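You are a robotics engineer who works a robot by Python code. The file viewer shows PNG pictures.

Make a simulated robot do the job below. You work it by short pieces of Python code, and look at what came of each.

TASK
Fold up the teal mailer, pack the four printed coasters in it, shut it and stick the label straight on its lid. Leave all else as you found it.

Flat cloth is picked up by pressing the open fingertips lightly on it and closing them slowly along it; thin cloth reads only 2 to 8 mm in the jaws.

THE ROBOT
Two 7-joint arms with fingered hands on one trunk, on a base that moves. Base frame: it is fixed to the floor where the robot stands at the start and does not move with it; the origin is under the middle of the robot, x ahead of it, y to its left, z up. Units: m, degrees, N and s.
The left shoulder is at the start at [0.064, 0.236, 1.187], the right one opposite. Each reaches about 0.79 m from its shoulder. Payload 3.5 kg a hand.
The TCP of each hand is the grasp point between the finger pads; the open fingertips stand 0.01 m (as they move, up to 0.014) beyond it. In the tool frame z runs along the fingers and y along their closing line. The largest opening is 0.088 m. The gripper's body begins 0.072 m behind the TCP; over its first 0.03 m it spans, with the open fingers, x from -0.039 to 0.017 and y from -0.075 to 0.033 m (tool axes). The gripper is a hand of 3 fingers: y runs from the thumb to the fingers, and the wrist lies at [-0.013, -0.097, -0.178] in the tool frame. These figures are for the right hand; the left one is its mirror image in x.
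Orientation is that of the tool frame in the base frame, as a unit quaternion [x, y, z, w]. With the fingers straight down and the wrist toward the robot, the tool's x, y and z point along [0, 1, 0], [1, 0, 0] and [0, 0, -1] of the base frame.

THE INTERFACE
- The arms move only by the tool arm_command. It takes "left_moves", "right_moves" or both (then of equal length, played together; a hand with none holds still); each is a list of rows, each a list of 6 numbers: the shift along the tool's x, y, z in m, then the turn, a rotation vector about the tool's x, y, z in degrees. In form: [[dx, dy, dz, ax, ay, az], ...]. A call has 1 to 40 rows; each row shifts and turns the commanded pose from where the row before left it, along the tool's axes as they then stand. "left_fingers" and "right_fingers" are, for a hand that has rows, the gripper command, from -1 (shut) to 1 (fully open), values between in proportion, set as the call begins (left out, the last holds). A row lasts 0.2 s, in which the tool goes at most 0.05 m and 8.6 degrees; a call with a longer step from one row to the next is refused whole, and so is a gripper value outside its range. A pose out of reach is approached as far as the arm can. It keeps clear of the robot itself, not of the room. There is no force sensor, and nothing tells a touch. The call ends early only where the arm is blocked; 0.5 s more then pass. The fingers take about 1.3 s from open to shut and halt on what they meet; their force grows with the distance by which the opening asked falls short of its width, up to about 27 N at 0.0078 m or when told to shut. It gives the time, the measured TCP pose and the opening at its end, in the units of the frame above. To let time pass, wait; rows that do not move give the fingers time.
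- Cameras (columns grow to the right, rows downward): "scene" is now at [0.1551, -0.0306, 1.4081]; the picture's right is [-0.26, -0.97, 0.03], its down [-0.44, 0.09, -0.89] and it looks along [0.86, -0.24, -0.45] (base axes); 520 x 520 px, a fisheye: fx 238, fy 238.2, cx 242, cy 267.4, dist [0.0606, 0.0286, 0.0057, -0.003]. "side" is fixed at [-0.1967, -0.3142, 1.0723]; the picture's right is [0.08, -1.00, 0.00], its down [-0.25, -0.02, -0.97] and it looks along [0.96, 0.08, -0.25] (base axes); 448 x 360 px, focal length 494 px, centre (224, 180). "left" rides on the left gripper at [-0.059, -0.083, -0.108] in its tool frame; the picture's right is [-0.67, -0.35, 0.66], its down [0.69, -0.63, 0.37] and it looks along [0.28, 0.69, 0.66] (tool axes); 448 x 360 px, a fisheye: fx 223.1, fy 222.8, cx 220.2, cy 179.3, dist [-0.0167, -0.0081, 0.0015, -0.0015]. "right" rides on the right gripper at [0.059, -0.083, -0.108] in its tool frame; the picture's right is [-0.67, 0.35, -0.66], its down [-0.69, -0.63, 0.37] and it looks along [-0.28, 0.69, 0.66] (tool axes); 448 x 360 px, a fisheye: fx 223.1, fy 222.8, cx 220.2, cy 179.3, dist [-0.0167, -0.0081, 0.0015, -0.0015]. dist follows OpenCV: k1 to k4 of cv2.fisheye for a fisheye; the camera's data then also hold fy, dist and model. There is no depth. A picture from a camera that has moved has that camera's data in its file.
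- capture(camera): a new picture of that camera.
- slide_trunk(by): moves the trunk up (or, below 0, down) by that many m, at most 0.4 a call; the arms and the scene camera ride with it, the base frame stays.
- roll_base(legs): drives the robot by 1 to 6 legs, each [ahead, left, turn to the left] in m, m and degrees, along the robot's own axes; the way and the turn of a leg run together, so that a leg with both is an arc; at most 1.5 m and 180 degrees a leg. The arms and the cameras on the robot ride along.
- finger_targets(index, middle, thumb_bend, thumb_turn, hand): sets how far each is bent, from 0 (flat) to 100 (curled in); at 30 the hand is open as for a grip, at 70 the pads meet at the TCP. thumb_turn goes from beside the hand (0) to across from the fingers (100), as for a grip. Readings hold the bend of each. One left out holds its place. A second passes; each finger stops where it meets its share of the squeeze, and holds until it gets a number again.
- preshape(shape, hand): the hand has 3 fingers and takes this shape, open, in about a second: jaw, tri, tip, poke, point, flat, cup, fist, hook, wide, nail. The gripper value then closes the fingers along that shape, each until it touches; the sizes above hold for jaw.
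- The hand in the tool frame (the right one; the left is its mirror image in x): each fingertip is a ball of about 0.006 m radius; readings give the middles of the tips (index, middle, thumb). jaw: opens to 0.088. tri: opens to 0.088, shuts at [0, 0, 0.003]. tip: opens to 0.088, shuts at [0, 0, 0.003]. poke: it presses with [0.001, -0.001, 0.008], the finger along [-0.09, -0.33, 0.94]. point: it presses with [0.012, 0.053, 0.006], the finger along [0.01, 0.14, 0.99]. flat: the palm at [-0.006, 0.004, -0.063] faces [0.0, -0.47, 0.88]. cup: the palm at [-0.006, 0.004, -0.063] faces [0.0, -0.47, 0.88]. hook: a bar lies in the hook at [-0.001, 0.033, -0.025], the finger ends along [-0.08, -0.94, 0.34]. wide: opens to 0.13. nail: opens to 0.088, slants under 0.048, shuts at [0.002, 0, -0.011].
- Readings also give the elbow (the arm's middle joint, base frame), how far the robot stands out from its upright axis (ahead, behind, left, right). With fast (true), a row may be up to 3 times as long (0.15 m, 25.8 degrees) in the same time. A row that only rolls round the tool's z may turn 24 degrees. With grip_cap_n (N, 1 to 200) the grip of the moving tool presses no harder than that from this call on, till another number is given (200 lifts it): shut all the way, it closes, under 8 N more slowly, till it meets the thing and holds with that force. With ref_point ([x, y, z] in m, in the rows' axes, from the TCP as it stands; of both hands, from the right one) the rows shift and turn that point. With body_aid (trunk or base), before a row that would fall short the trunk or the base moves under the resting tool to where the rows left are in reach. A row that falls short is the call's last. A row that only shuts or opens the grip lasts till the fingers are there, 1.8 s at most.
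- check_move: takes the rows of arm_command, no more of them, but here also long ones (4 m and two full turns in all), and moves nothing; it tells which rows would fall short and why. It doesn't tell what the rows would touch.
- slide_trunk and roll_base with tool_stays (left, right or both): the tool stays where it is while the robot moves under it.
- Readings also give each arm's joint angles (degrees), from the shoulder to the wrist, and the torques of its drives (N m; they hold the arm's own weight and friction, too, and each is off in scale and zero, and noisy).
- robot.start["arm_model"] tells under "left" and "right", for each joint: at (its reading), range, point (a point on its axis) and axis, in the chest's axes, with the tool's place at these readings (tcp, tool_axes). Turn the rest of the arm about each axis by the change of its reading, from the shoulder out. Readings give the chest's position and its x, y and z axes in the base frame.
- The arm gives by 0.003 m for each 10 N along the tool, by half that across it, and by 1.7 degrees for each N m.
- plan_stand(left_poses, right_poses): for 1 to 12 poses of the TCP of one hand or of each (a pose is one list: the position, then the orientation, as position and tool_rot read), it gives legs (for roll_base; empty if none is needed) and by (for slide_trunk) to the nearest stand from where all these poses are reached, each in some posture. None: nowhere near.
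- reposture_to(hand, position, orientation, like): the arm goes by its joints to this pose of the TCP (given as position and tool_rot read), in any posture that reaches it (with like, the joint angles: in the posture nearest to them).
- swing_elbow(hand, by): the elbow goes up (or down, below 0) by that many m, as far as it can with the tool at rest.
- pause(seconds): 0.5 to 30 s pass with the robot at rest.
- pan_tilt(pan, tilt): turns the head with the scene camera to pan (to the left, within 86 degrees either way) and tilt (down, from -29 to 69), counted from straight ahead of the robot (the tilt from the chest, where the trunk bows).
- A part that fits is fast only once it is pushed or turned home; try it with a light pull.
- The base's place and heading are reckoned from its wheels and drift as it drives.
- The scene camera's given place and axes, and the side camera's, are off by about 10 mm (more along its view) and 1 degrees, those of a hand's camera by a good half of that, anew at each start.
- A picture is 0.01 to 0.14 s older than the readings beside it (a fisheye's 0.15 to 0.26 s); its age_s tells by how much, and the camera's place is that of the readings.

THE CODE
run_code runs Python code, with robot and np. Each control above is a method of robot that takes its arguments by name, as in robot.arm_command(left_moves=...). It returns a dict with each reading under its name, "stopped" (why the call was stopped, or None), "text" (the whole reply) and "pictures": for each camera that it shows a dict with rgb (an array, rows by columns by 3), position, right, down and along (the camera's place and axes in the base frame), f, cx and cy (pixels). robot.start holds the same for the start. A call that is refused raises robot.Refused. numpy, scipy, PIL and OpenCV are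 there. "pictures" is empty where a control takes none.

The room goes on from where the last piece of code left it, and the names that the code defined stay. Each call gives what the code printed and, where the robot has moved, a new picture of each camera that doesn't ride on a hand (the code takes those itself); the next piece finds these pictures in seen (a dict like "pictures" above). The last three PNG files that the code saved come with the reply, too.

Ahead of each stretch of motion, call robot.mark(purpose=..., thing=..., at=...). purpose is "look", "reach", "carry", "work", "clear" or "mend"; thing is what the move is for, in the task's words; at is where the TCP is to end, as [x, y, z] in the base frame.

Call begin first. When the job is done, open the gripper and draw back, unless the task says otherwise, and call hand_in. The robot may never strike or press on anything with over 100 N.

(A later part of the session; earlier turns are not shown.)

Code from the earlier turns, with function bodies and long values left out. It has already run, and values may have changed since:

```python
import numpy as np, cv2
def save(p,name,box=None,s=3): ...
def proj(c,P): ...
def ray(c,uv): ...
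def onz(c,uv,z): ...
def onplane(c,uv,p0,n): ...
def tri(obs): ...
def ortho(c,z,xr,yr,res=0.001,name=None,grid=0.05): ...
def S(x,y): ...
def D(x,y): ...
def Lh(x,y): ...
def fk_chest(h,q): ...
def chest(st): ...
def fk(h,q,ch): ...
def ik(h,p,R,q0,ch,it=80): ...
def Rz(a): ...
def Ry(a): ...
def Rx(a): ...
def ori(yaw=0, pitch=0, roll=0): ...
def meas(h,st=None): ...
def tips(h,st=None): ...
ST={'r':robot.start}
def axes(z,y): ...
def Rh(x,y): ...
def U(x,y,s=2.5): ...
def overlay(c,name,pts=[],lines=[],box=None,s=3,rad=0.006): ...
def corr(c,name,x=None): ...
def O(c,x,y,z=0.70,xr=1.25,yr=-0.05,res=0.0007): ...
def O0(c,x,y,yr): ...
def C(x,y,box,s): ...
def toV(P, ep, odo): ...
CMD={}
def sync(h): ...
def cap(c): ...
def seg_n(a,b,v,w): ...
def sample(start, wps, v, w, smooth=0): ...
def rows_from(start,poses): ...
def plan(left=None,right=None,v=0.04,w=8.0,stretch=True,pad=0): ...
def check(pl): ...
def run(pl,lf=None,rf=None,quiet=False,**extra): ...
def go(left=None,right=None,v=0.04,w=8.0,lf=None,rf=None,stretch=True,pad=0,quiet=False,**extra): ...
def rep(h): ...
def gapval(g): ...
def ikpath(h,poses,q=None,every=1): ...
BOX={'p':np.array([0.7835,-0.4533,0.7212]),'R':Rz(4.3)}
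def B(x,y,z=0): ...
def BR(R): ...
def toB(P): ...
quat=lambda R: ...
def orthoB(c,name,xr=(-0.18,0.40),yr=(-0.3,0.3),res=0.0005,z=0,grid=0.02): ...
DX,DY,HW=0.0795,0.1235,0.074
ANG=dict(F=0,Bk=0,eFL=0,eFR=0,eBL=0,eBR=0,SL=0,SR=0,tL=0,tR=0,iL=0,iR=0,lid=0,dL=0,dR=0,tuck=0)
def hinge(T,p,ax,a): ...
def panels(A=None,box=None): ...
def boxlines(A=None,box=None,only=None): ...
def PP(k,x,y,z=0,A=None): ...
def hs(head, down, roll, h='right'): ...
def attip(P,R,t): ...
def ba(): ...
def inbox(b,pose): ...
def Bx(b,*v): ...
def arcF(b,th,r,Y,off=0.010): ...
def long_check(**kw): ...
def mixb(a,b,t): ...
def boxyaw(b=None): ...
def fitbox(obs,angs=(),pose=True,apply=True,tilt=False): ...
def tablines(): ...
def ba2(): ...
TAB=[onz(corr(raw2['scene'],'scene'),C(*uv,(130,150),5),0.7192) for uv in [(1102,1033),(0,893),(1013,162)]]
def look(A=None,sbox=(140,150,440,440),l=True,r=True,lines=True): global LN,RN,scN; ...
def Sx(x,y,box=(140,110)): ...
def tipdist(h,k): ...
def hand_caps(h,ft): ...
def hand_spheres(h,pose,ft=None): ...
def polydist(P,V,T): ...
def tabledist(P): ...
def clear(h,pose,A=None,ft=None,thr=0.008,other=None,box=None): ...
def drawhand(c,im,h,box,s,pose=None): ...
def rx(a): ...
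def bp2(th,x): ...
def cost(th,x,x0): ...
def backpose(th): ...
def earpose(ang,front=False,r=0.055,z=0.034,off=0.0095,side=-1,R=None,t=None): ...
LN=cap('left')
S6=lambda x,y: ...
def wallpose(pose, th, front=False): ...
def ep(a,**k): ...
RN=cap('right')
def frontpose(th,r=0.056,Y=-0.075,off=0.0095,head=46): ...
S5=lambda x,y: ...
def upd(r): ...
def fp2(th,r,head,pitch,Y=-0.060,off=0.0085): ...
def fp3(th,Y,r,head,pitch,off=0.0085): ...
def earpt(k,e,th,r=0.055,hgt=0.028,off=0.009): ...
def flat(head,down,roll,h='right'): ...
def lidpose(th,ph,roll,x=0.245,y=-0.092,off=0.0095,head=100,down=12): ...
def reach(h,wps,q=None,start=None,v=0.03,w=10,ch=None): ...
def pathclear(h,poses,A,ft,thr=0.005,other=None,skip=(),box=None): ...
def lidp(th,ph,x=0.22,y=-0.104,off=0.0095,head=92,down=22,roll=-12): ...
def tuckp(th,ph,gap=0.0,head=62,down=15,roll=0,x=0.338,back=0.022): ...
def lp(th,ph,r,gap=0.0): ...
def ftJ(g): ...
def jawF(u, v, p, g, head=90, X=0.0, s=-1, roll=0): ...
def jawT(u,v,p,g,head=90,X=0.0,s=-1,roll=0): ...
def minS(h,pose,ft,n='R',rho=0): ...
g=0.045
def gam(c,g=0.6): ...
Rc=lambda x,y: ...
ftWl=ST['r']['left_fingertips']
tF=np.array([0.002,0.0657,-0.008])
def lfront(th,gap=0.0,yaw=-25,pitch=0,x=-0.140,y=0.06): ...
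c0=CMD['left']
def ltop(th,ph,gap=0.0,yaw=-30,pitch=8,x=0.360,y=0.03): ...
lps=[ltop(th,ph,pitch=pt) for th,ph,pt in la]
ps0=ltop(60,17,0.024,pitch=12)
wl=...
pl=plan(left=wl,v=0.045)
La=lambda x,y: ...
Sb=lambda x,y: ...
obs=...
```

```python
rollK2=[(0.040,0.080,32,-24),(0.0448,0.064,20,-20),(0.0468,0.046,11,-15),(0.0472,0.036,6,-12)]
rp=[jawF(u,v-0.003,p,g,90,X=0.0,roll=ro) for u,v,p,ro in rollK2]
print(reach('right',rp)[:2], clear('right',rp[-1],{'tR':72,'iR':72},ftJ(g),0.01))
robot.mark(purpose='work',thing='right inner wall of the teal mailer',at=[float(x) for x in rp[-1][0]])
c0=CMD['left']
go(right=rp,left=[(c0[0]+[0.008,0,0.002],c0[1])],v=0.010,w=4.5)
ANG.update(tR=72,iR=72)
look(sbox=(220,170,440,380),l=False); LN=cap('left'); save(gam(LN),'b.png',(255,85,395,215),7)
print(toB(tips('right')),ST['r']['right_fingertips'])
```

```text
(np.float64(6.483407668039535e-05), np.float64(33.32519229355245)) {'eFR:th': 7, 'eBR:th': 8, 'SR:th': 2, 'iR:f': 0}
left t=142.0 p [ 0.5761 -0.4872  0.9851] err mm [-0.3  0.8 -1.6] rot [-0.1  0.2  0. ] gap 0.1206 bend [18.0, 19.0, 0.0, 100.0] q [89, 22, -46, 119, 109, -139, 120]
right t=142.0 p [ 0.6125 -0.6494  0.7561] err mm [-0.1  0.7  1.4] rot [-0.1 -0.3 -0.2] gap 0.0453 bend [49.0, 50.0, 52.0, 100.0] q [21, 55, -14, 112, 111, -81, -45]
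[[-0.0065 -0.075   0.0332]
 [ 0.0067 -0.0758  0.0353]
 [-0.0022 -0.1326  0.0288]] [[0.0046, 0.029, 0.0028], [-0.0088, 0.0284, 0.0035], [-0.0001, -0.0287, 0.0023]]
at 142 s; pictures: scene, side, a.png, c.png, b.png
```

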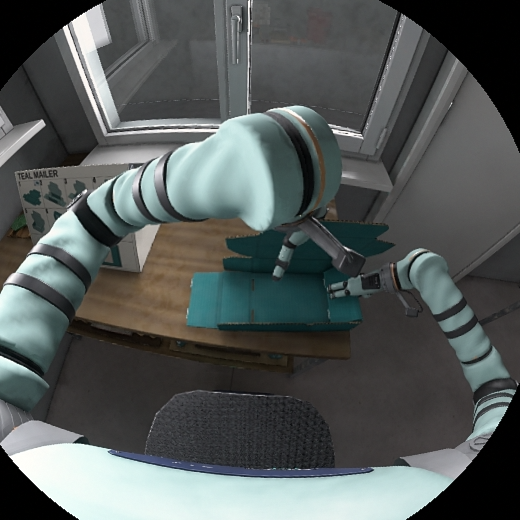

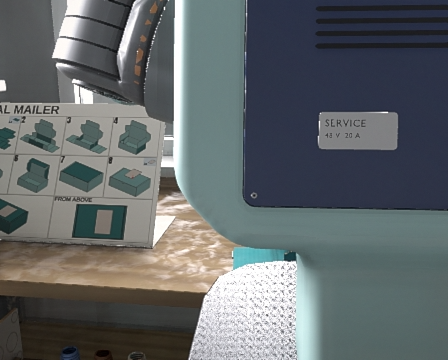

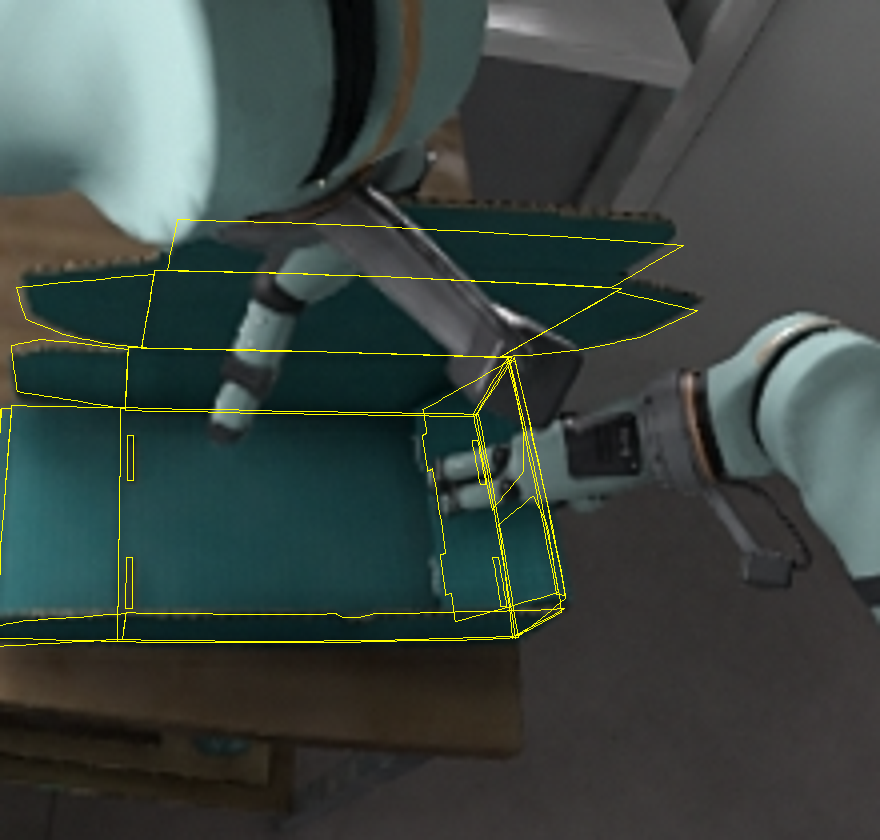

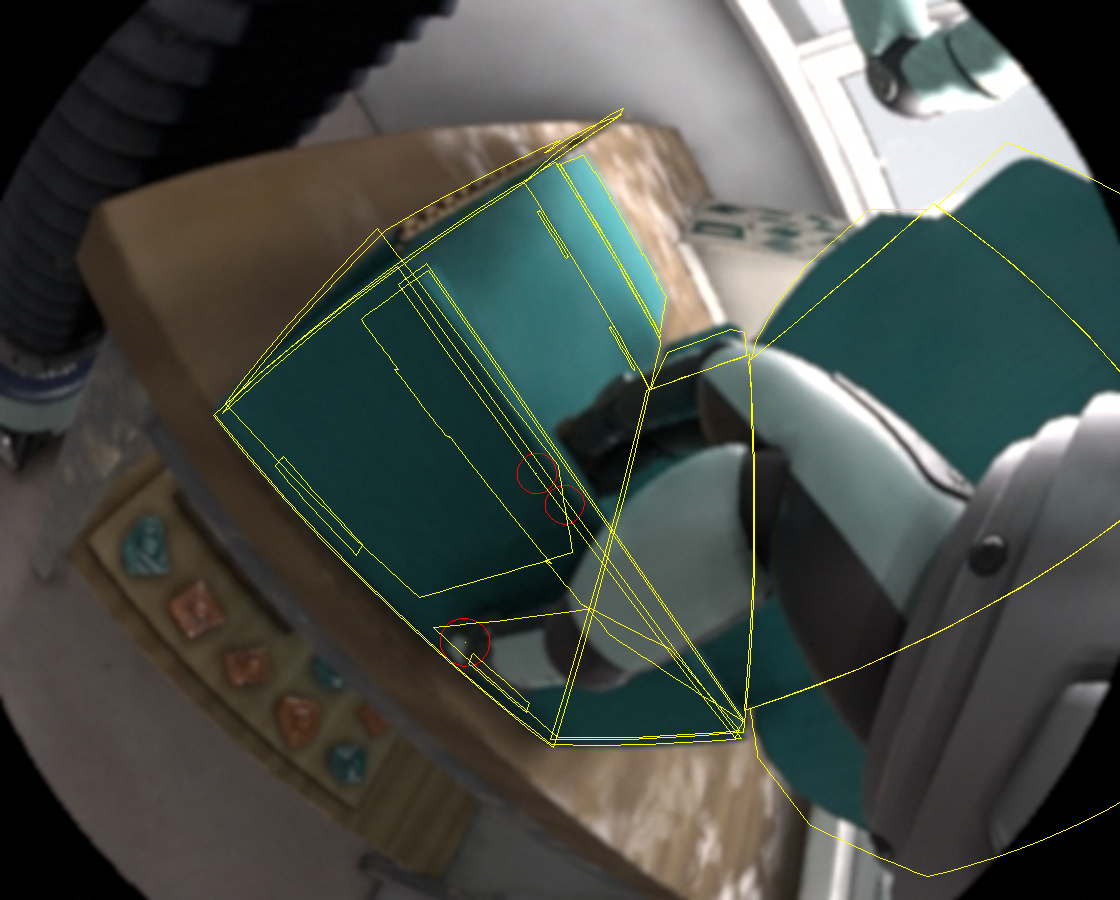

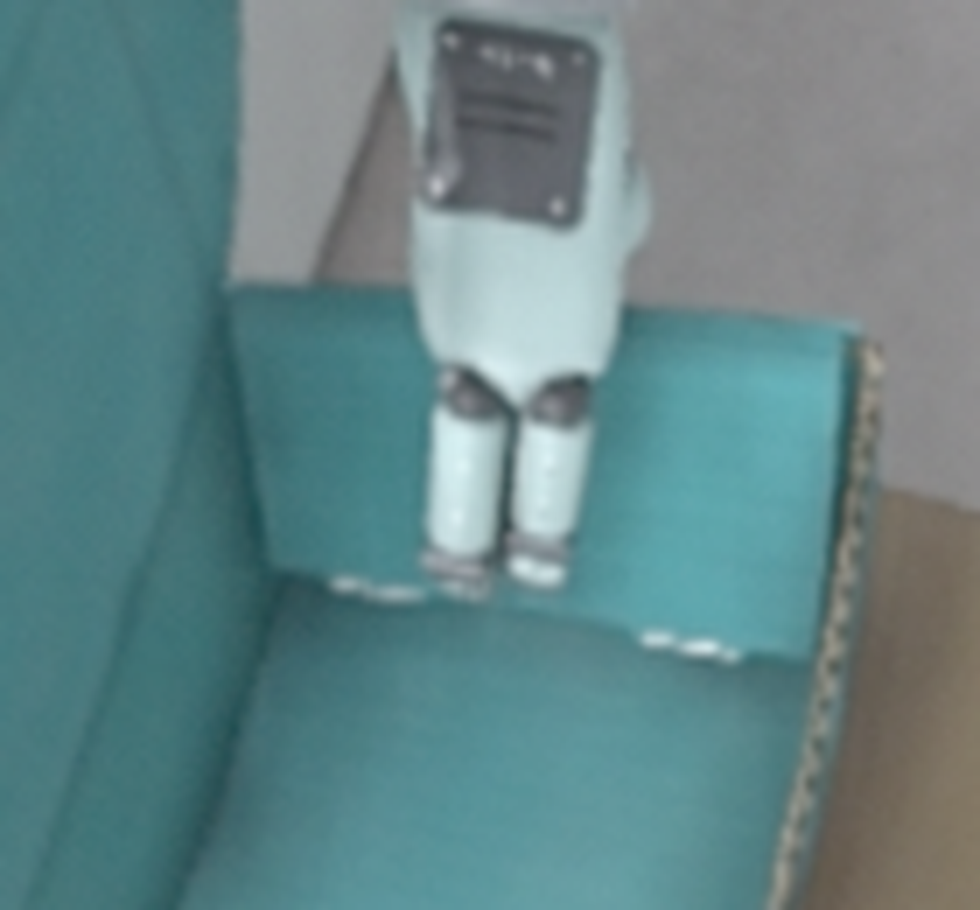

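```python
pin=(B(0.0,-(DY-0.0025),0.030),BR(ori(90,0,-6)))
print(clear('right',pin,{'tR':90,'iR':90},ftJ(0.009),0.006))
robot.mark(purpose='work',thing='right inner wall of the teal mailer',at=[float(x) for x in pin[0]])
pl=plan(right=[pin],v=0.006,w=4,pad=3); print(len(pl['right']))
run(pl,rf=-1)
ANG.update(tR=90,iR=90,F=88)
look(sbox=(220,170,440,380),l=False); LN=cap('left'); save(gam(LN),'b.png',(255,85,395,215),7)
print(toB(tips('right')),ST['r']['right_fingertips'])
```

```text
{'eFR:f': 3, 'eBR:f': 3, 'eBR:th': 5, 'SR:f': 5, 'SR:th': 0, 'tR:palm': 5, 'iR:f': -2, 'iR:palm': 5, 'dR:wrist': 3}
6
right t=143.9 p [ 0.6151 -0.6665  0.7526] err mm [-0.9 -0.5  0.4] rot [-0.1 -0.1  0.2] gap 0.0273 bend [59.0, 59.0, 59.0, 100.0] q [27, 58, -19, 109, 114, -86, -39]
[[-0.005  -0.104   0.0269]
 [ 0.0071 -0.1033  0.0295]
 [-0.0003 -0.1376  0.0293]] [[0.0044, 0.0175, 0.003], [-0.0079, 0.0181, 0.0017], [-0.0004, -0.0162, 0.0012]]
at 144 s; pictures: scene, side, a.png, c.png, b.png
```

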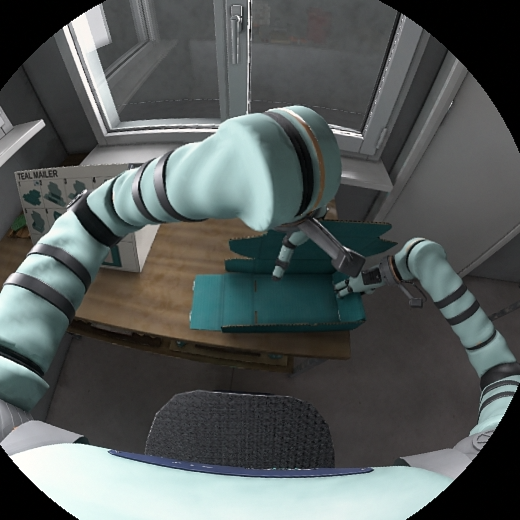

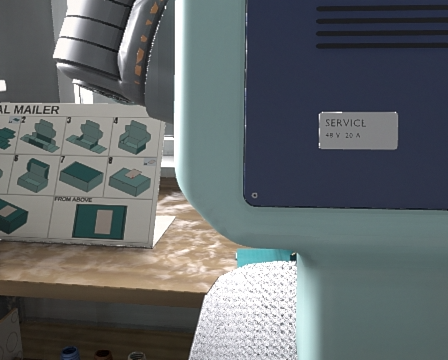

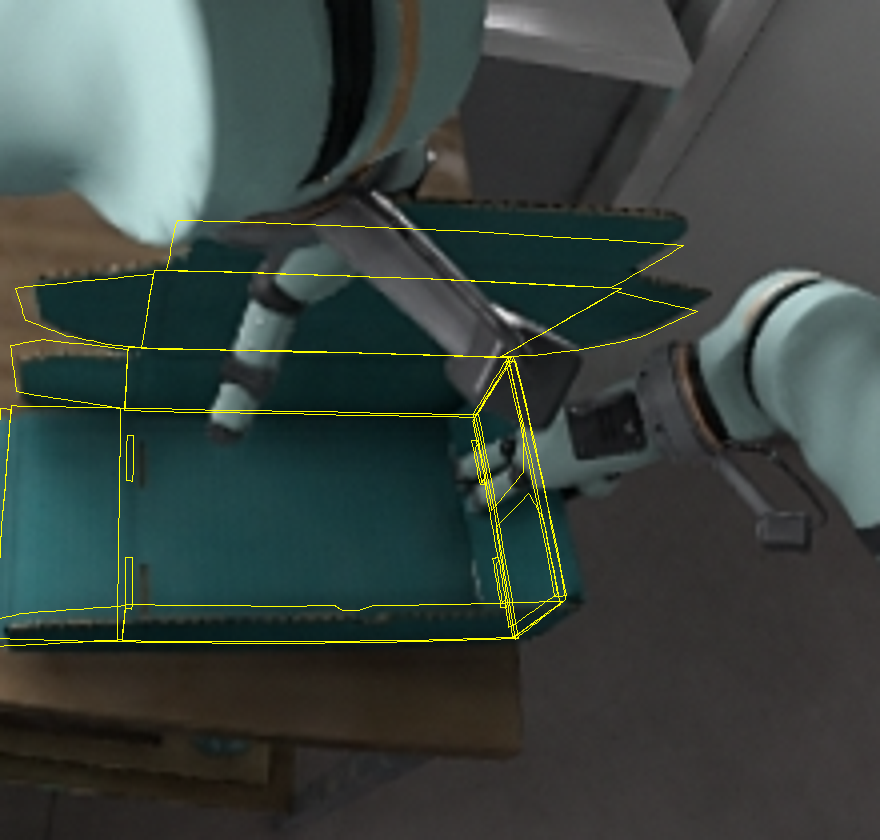

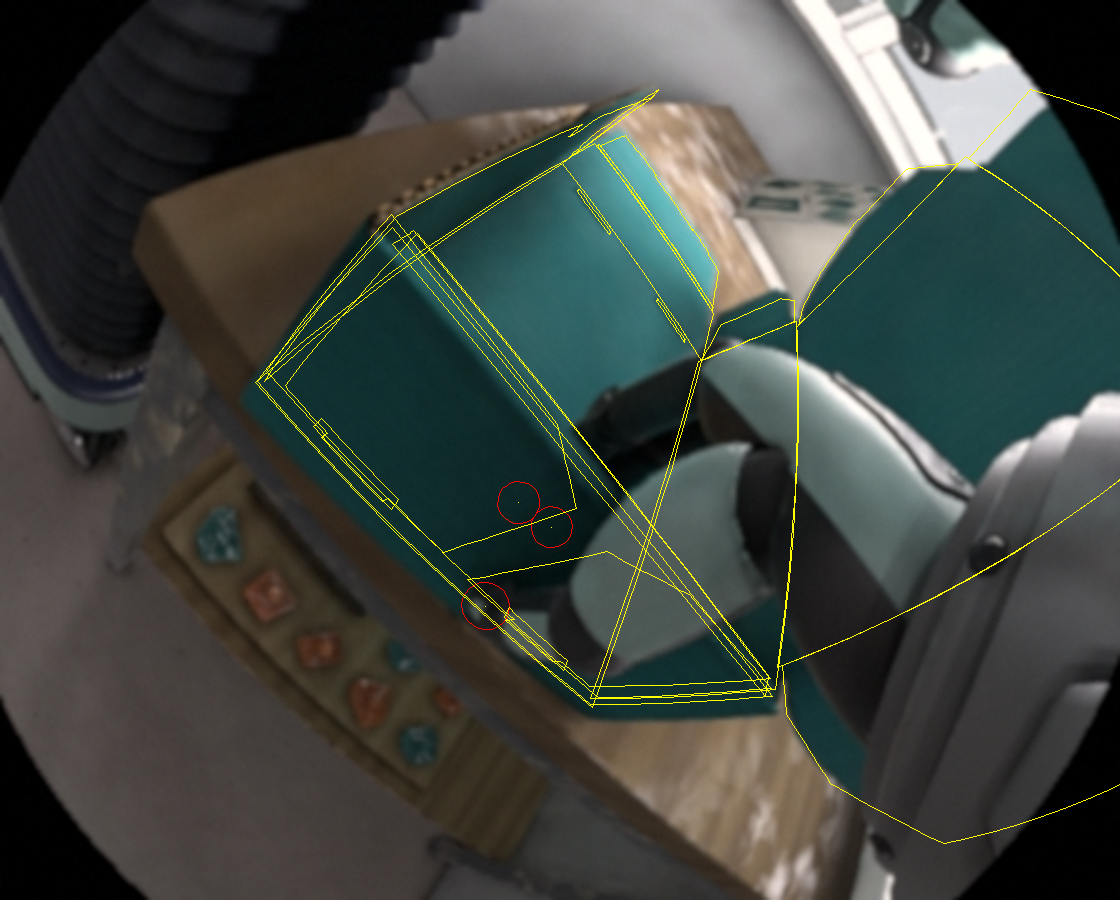

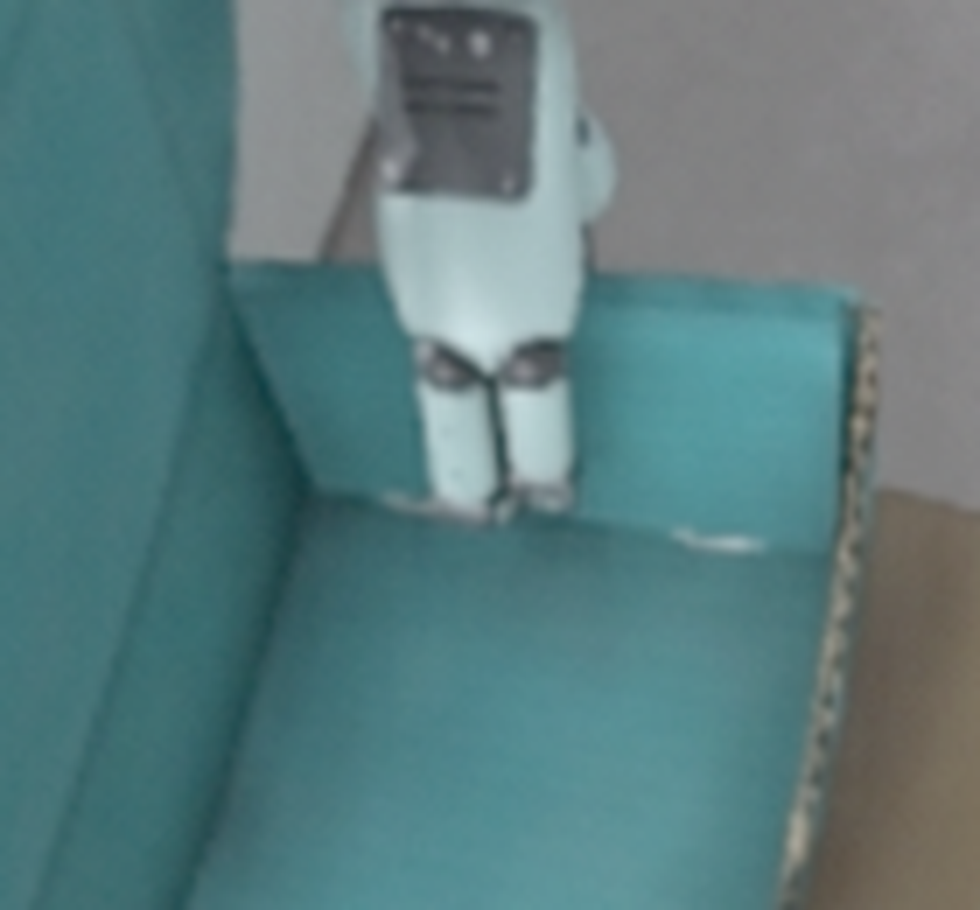

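```python
scN=cap('scene'); RN=cap('right')
save(gam(LN),'a.png',(225,105,395,325),5)
save(gam(scN),'b.png',(175,215,405,345),5)
save(gam(RN),'c.png',(70,20,340,310),3.5)
r=robot.capture(camera='side'); print({k:v for k,v in r.items() if 'right' in k and 'joint' not in k})
```

```text
{}
at 144 s; pictures: a.png, b.png, c.png
```

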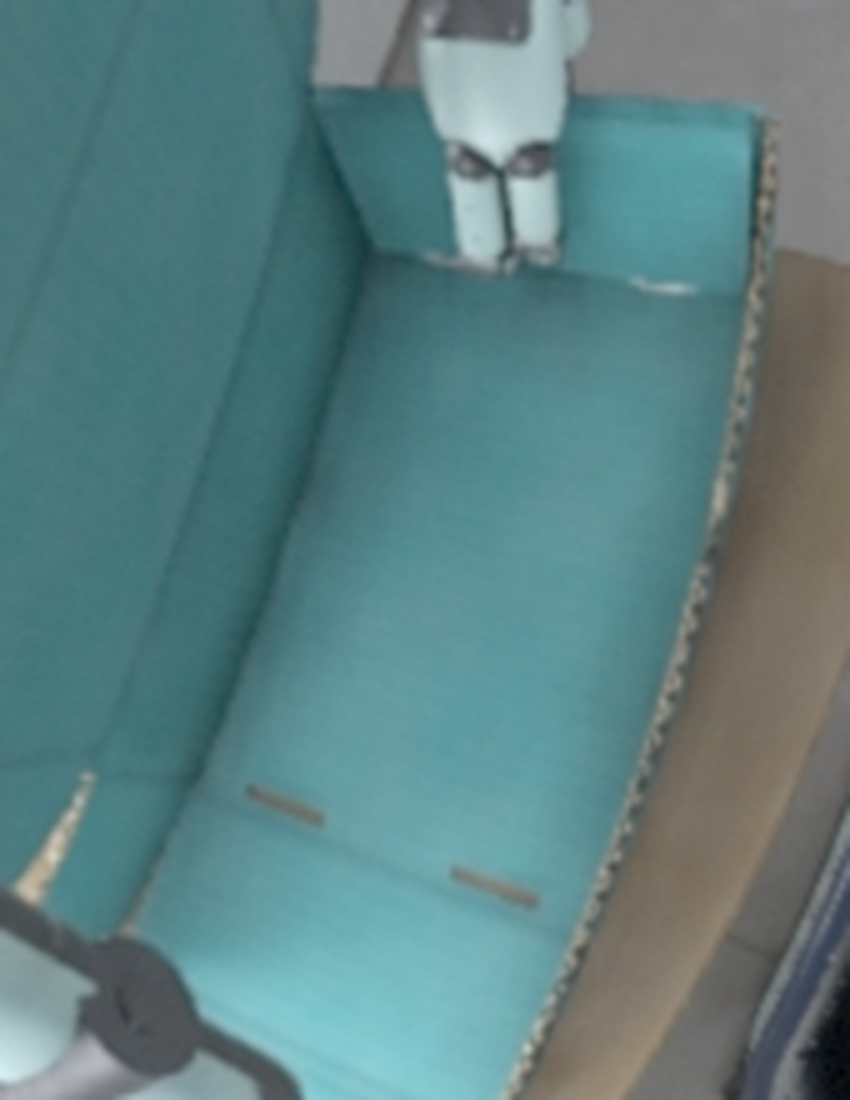

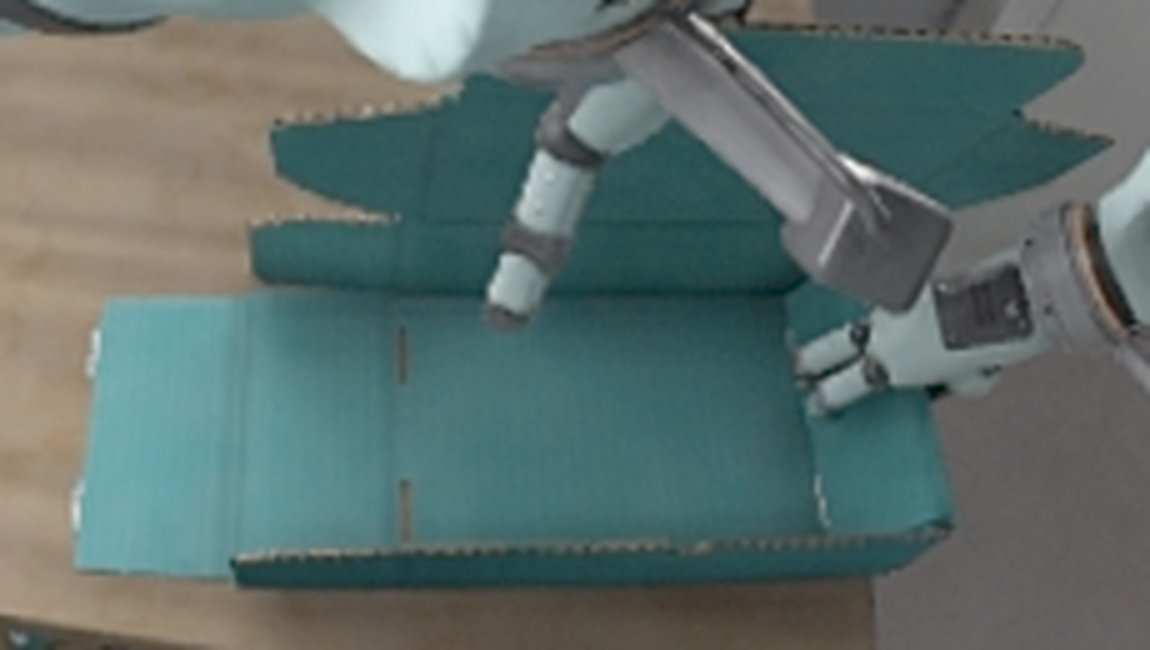

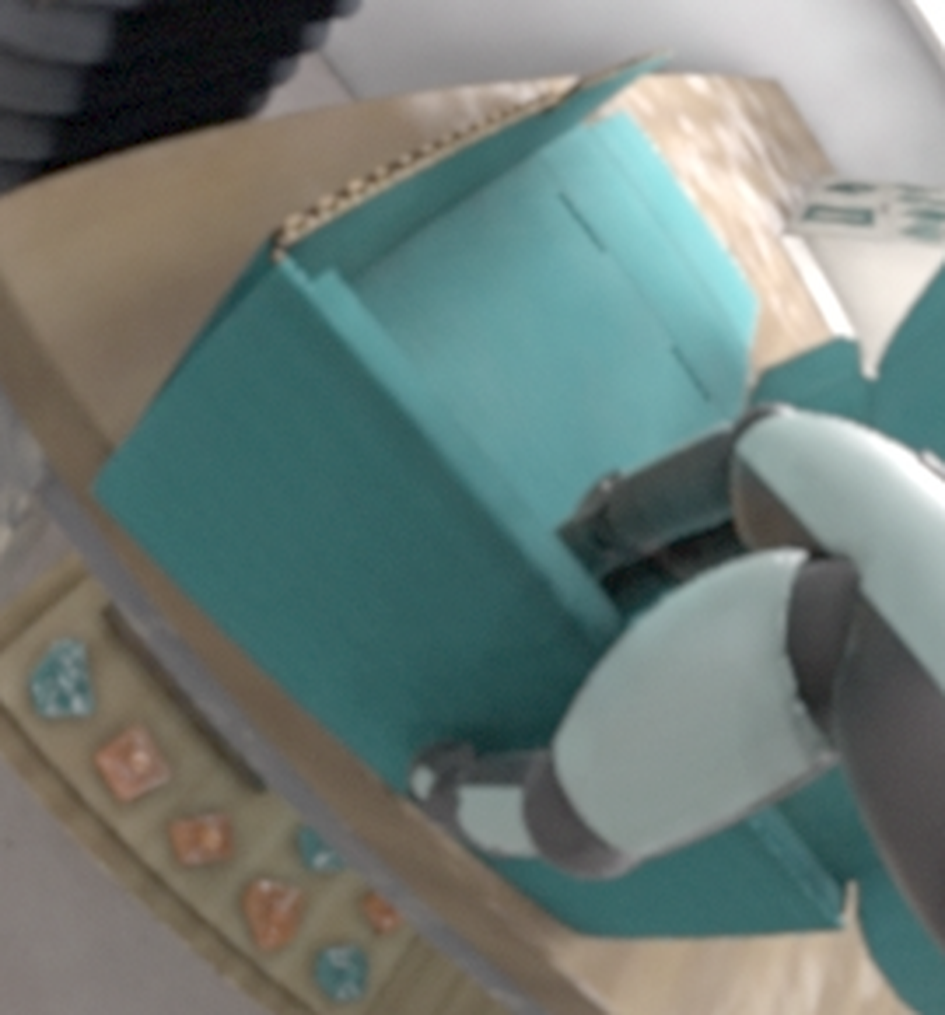

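```python
Rc=lambda x,y: C(x,y,(70,20,340,310),3.5)
obs=[(LN,'sLf',La(286,805)),(LN,'sLn',La(496,888)),(LN,'FR',La(770,122)),(LN,'hL',La(90,772)),
(scN,'sLf',Sb(402,355)),(scN,'sLn',Sb(405,510)),(scN,'iLf',Sb(105,298)),(scN,'iLn',Sb(75,568)),(scN,'hL',Sb(398,218)),(scN,'dR1',Sb(1113,142)),(scN,'dL1',Sb(272,127)),
(RN,('SR',-DX,-0.1245),Rc(95,490)),(RN,('SR',DX,-0.1245),Rc(575,932)),(RN,'FR',Rc(280,238)),(RN,('SR',-DX,-0.196),Rc(277,258)),(RN,('SR',DX,-0.196),Rc(840,922))]
fitbox(obs,angs=('F','Bk','lid','SR'))
for nm,c,uv in (('tabF',LN,La(663,287)),('tabB',LN,La(445,260)),('tabF',scN,Sb(820,500))):
    print(nm,toB(onz(c,uv,0.7222)).round(4))
print('inner top front corner',[toB(onplane(c,uv,B(-0.076,0,0),BOX['R'][:,0])).round(4) for c,uv in ((RN,Rc(312,283)),(RN,Rc(330,272)))])
print(toB(tips('right')))
print([toB(np.array(TAB[0])+t*(TAB[2]-TAB[0])).round(4) for t in (0.1,0.24,0.37)])
```

```text
pose [ 0.609  -0.5515  3.3026] {'F': np.float64(87.2), 'Bk': np.float64(89.7), 'lid': np.float64(18.8), 'SR': np.float64(91.1)} res [-0.7  0.4 -0.1  0.5  0.1 -0.  -0.1  0.4 -0.7 -0.4 -1.   0.  -0.1 -0.  -0.5 -1.  -0.3 -0.4  1.2  0.7 -2.9 -0.9 -1.  -2.1  0.7  0.1 -2.6  1.9  0.
  1.4 -2.  -0.9]
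tabF [-0.0401 -0.0931  0.    ]
tabB [ 0.0468 -0.0926  0.    ]
tabF [-0.04   -0.0944  0.    ]
inner top front corner [array([-0.076 , -0.1064,  0.0607]), array([-0.076 , -0.0997,  0.059 ])]
[[-0.0044 -0.0976  0.0269]
 [ 0.0077 -0.0971  0.0295]
 [-0.0001 -0.1314  0.0293]]
[array([-0.0843, -0.1163, -0.003 ]), array([ 0.0032, -0.1269, -0.003 ]), array([ 0.0844, -0.1367, -0.003 ])]
at 144 s; pictures: none, as the robot has not moved
```

```python
ANG.update(tR=80,iR=81)
B0={'p':BOX['p'].copy(),'R':BOX['R'].copy()}
B1={'p':np.array([0.612,-0.532,0.7222]),'R':Rz(0.0)}
cR=CMD['right']; rel=((cR[0]-B0['p'])@B0['R'],B0['R'].T@cR[1])
pR=inbox(B1,rel)
c0=CMD['left']; Rl=B1['R']@ori(-58,-2)
LH3=(Bx(B1,0.0,0.028,-0.0087),Rl)
wl=[(c0[0]+[0.004,0,0.036],c0[1],0.03),(c0[0]+[-0.055,0.005,0.04],B1['R']@ori(-36,0)),(Bx(B1,-0.07,0.035,0.19),B1['R']@ori(-48,0)),(Bx(B1,-0.03,0.03,0.10),Rl),(Bx(B1,-0.008,0.028,0.06),Rl),(LH3[0]+[0,0,0.02],Rl),LH3+(0.009,)]
pl=plan(left=wl,right=[pR+(0.005,)],v=0.045,w=8,stretch=False)
print(len(pl['left']),pathclear('left',pl['left'][2:],{'lid':19,'Bk':88},ftWl,0.012,other=(pR,None),box=B1,skip=('base:f','base:th','table:f','table:th')))
print(reach('left',wl)[:2]); check(pl);
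```

```text
12 {}
(np.float64(0.0001731054767926653), np.float64(15.03820017154328))
every row is in reach
left fingertips at the last pose, as now bent (base frame): [[0.642, -0.562, 0.718], [0.654, -0.555, 0.717], [0.577, -0.448, 0.723]]
right fingertips at the last pose, as now bent (base frame): [[0.608, -0.629, 0.751], [0.621, -0.629, 0.753], [0.612, -0.663, 0.753]]
at 144 s; pictures: scene, side
```

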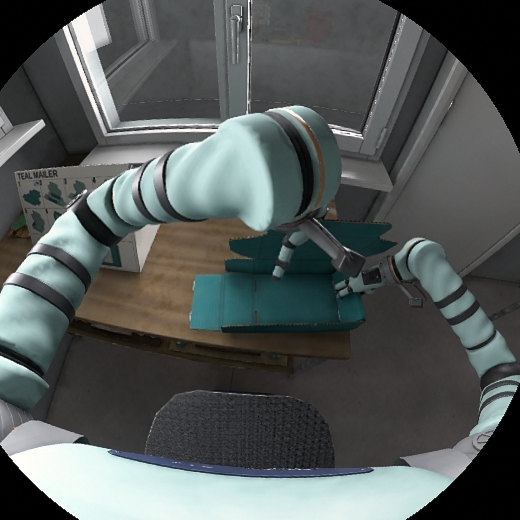

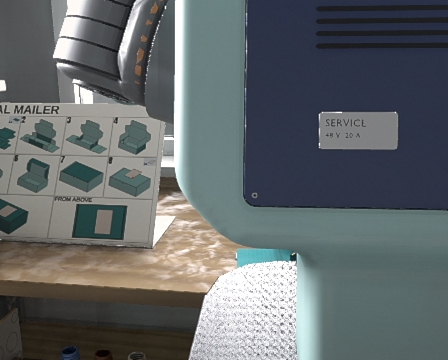

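```python
robot.mark(purpose='reach',thing='base of the teal mailer (to hold it)',at=[float(x) for x in LH3[0]])
run(pl)
BOX.update(B1)
look(sbox=(175,170,440,380))
print(toB(tips('right')))
```

```text
left t=146.8 p [ 0.6094 -0.5042  0.72  ] err mm [-2.6 -0.2  6.5] rot [-1.6 -1.  -0.2] gap 0.1227 bend [18.0, 19.0, 0.0, 100.0] q [47, 14, -50, 100, 54, -84, 34]
right t=146.8 p [ 0.6121 -0.6471  0.7534] err mm [-0.3 -0.4  1.2] rot [-0.4 -0.1  0.2] gap 0.016 bend [66.0, 66.0, 62.0, 100.0] q [27, 57, -20, 111, 109, -84, -33]
[[-0.0036 -0.103   0.0292]
 [ 0.0102 -0.1022  0.0302]
 [ 0.0006 -0.1296  0.0293]]
at 147 s; pictures: scene, side, a.png, b.png, c.png
```

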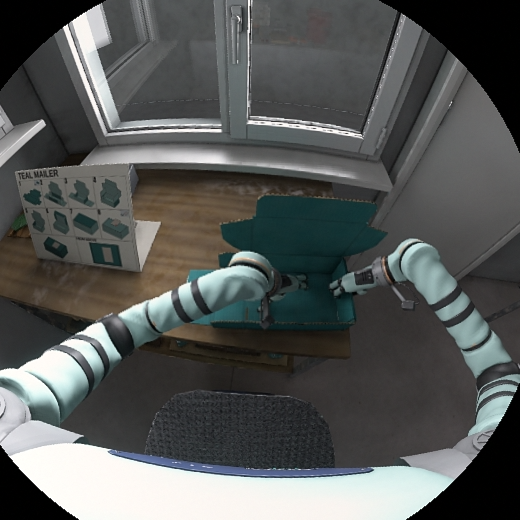

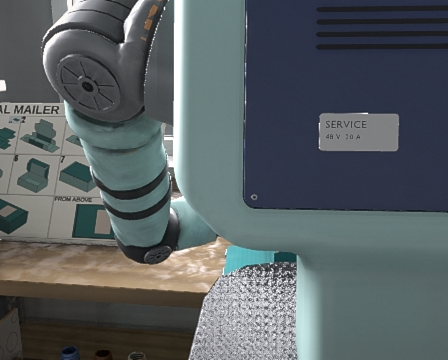

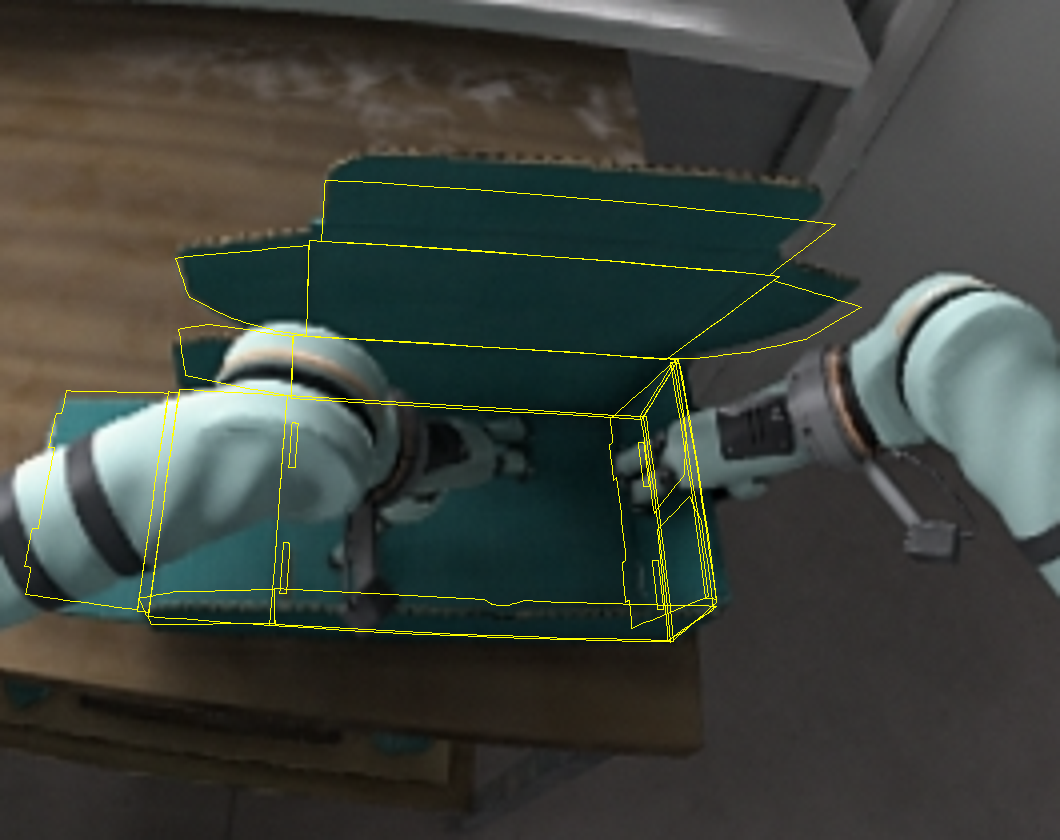

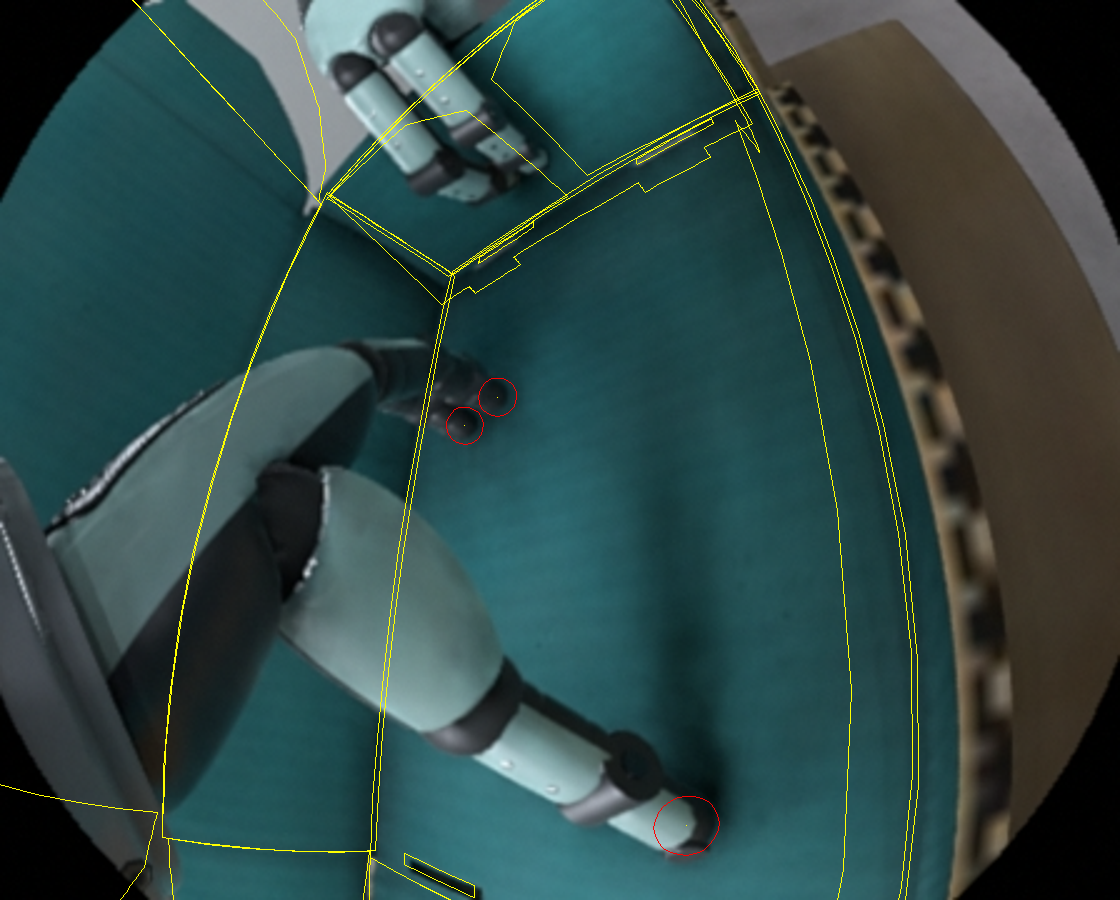

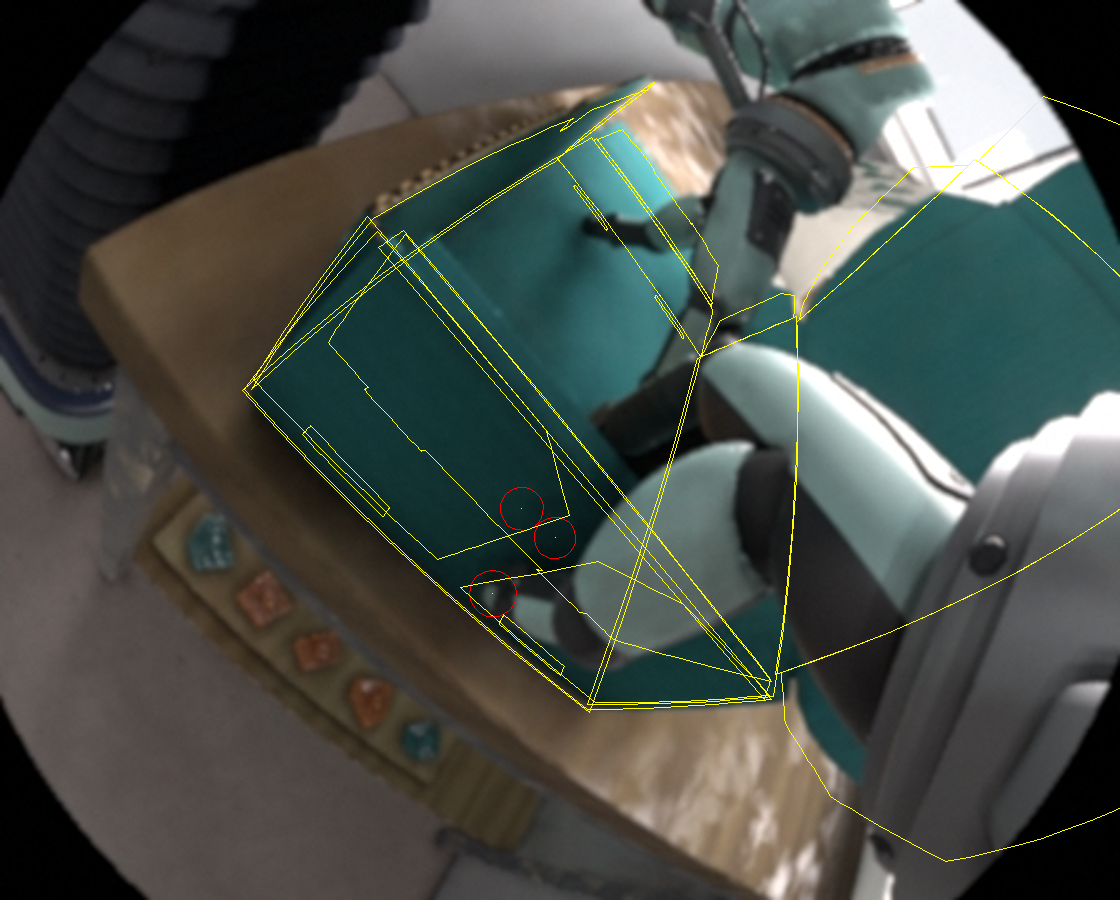

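```python
save(gam(LN,0.5),'a.png',(110,0,330,135),5.5)
save(gam(RN,0.5),'c.png',(70,20,340,310),3.5)
print(ST['r']['right_fingertips'])
```

```text
[[0.004, 0.0121, 0.0015], [-0.0098, 0.013, 0.002], [-0.0004, -0.0145, 0.0021]]
at 147 s; pictures: a.png, c.png
```

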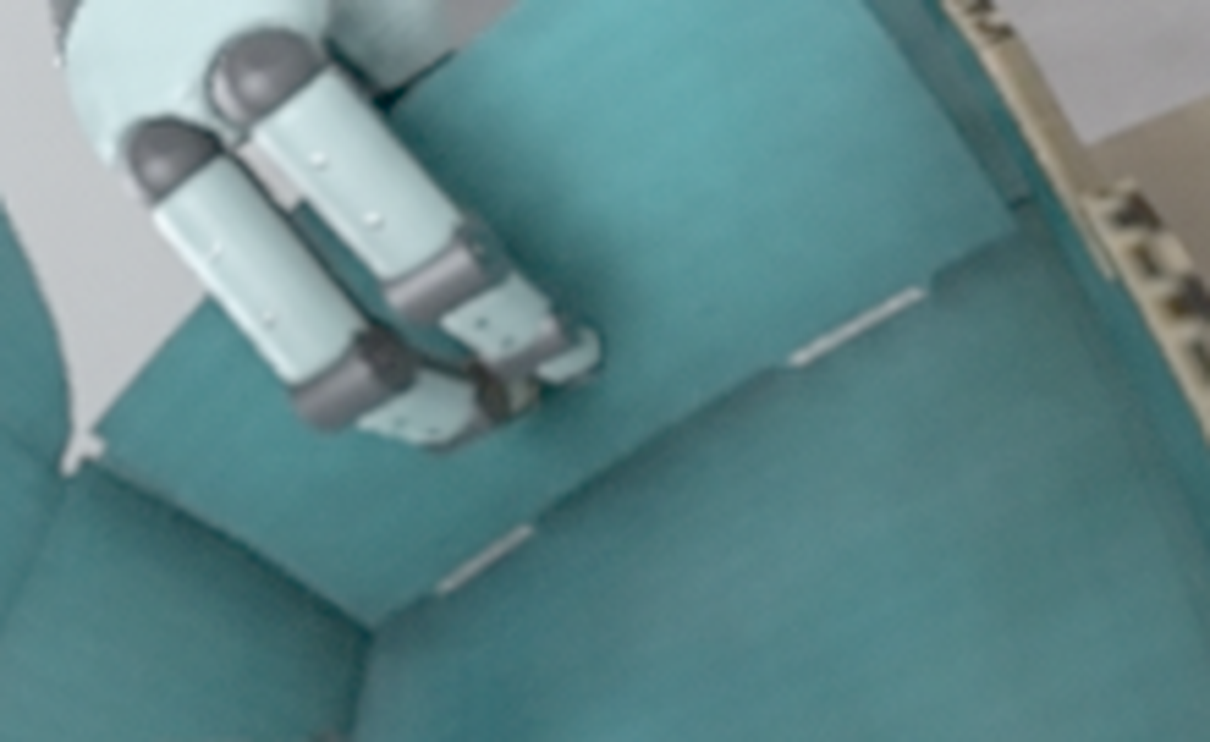

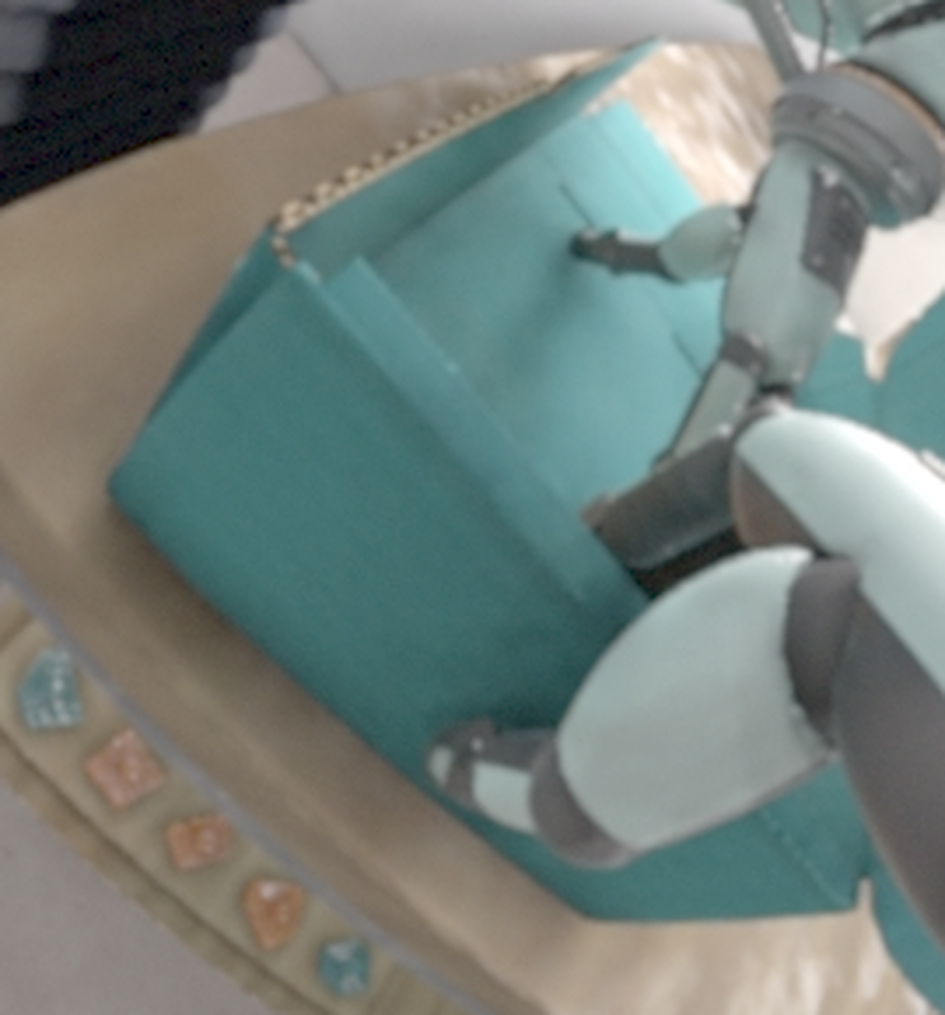

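```python
La=lambda x,y: C(x,y,(110,0,330,135),5.5); Sx2=lambda x,y: C(x,y,(175,170),4)
ANG.update(tR=55,iR=118,lid=17,Bk=85,F=84)
obs=[(LN,'hR',La(68,470)),(LN,'sLf',U(443,880)),(LN,'bLf',U(371,857)),(scN,'iLf',Sx2(58,402)),(scN,'dR1',Sx2(858,285)),(scN,'dL1',Sx2(178,250)),(scN,'FR',Sx2(730,603)),
(RN,('SR',-DX,-0.1245),Rc(108,487)),(RN,('SR',DX,-0.1245),Rc(590,917)),(RN,'FR',Rc(275,225)),(RN,('SR',-DX,-0.196),Rc(292,265)),(RN,('SR',DX,-0.196),Rc(852,908)),(RN,'sLf',Rc(690,358)),(RN,'iLn',Rc(622,98))]
fitbox(obs,angs=('F','Bk','lid','SR'))
for nm,c,uv in (('tabF',LN,La(858,328)),('tabB',LN,La(487,561))):
    print(nm,toB(onz(c,uv,0.7232)).round(4))
print('inner top front corner',[toB(onplane(c,uv,B(-0.076,0,0),BOX['R'][:,0])).round(4) for c,uv in ((RN,Rc(322,283)),(RN,Rc(360,258)))])
print('inner top back corner',toB(onplane(LN,La(90,432),B(0.076,0,0),BOX['R'][:,0])).round(4))
print(toB(tips('right')))
overlay(LN,'a.png',[],boxlines(),box=(110,0,330,135),s=5.5)
```

```text
pose [ 0.612  -0.5307  1.1702] {'F': np.float64(84.7), 'Bk': np.float64(80.8), 'lid': np.float64(29.4), 'SR': np.float64(90.6)} res [ 2.   0.8 -0.6  1.3  0.3  1.   0.8 -1.1  0.2  0.4 -1.9 -0.5 -3.1  1.1 -0.6 -1.1 -0.2  0.2 -1.1  2.4 -0.   1.5 -3.3 -1.3  0.2  2.7 -0.4  1.7]
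tabF [-0.0412 -0.114   0.001 ]
tabB [ 0.0436 -0.1132  0.001 ]
inner top front corner [array([-0.076 , -0.1161,  0.0689]), array([-0.076 , -0.1002,  0.064 ])]
inner top back corner [ 0.076  -0.1175  0.0757]
[[-0.0057 -0.1042  0.0292]
 [ 0.0081 -0.1037  0.0302]
 [-0.002  -0.1309  0.0293]]
at 147 s; pictures: a.png
```

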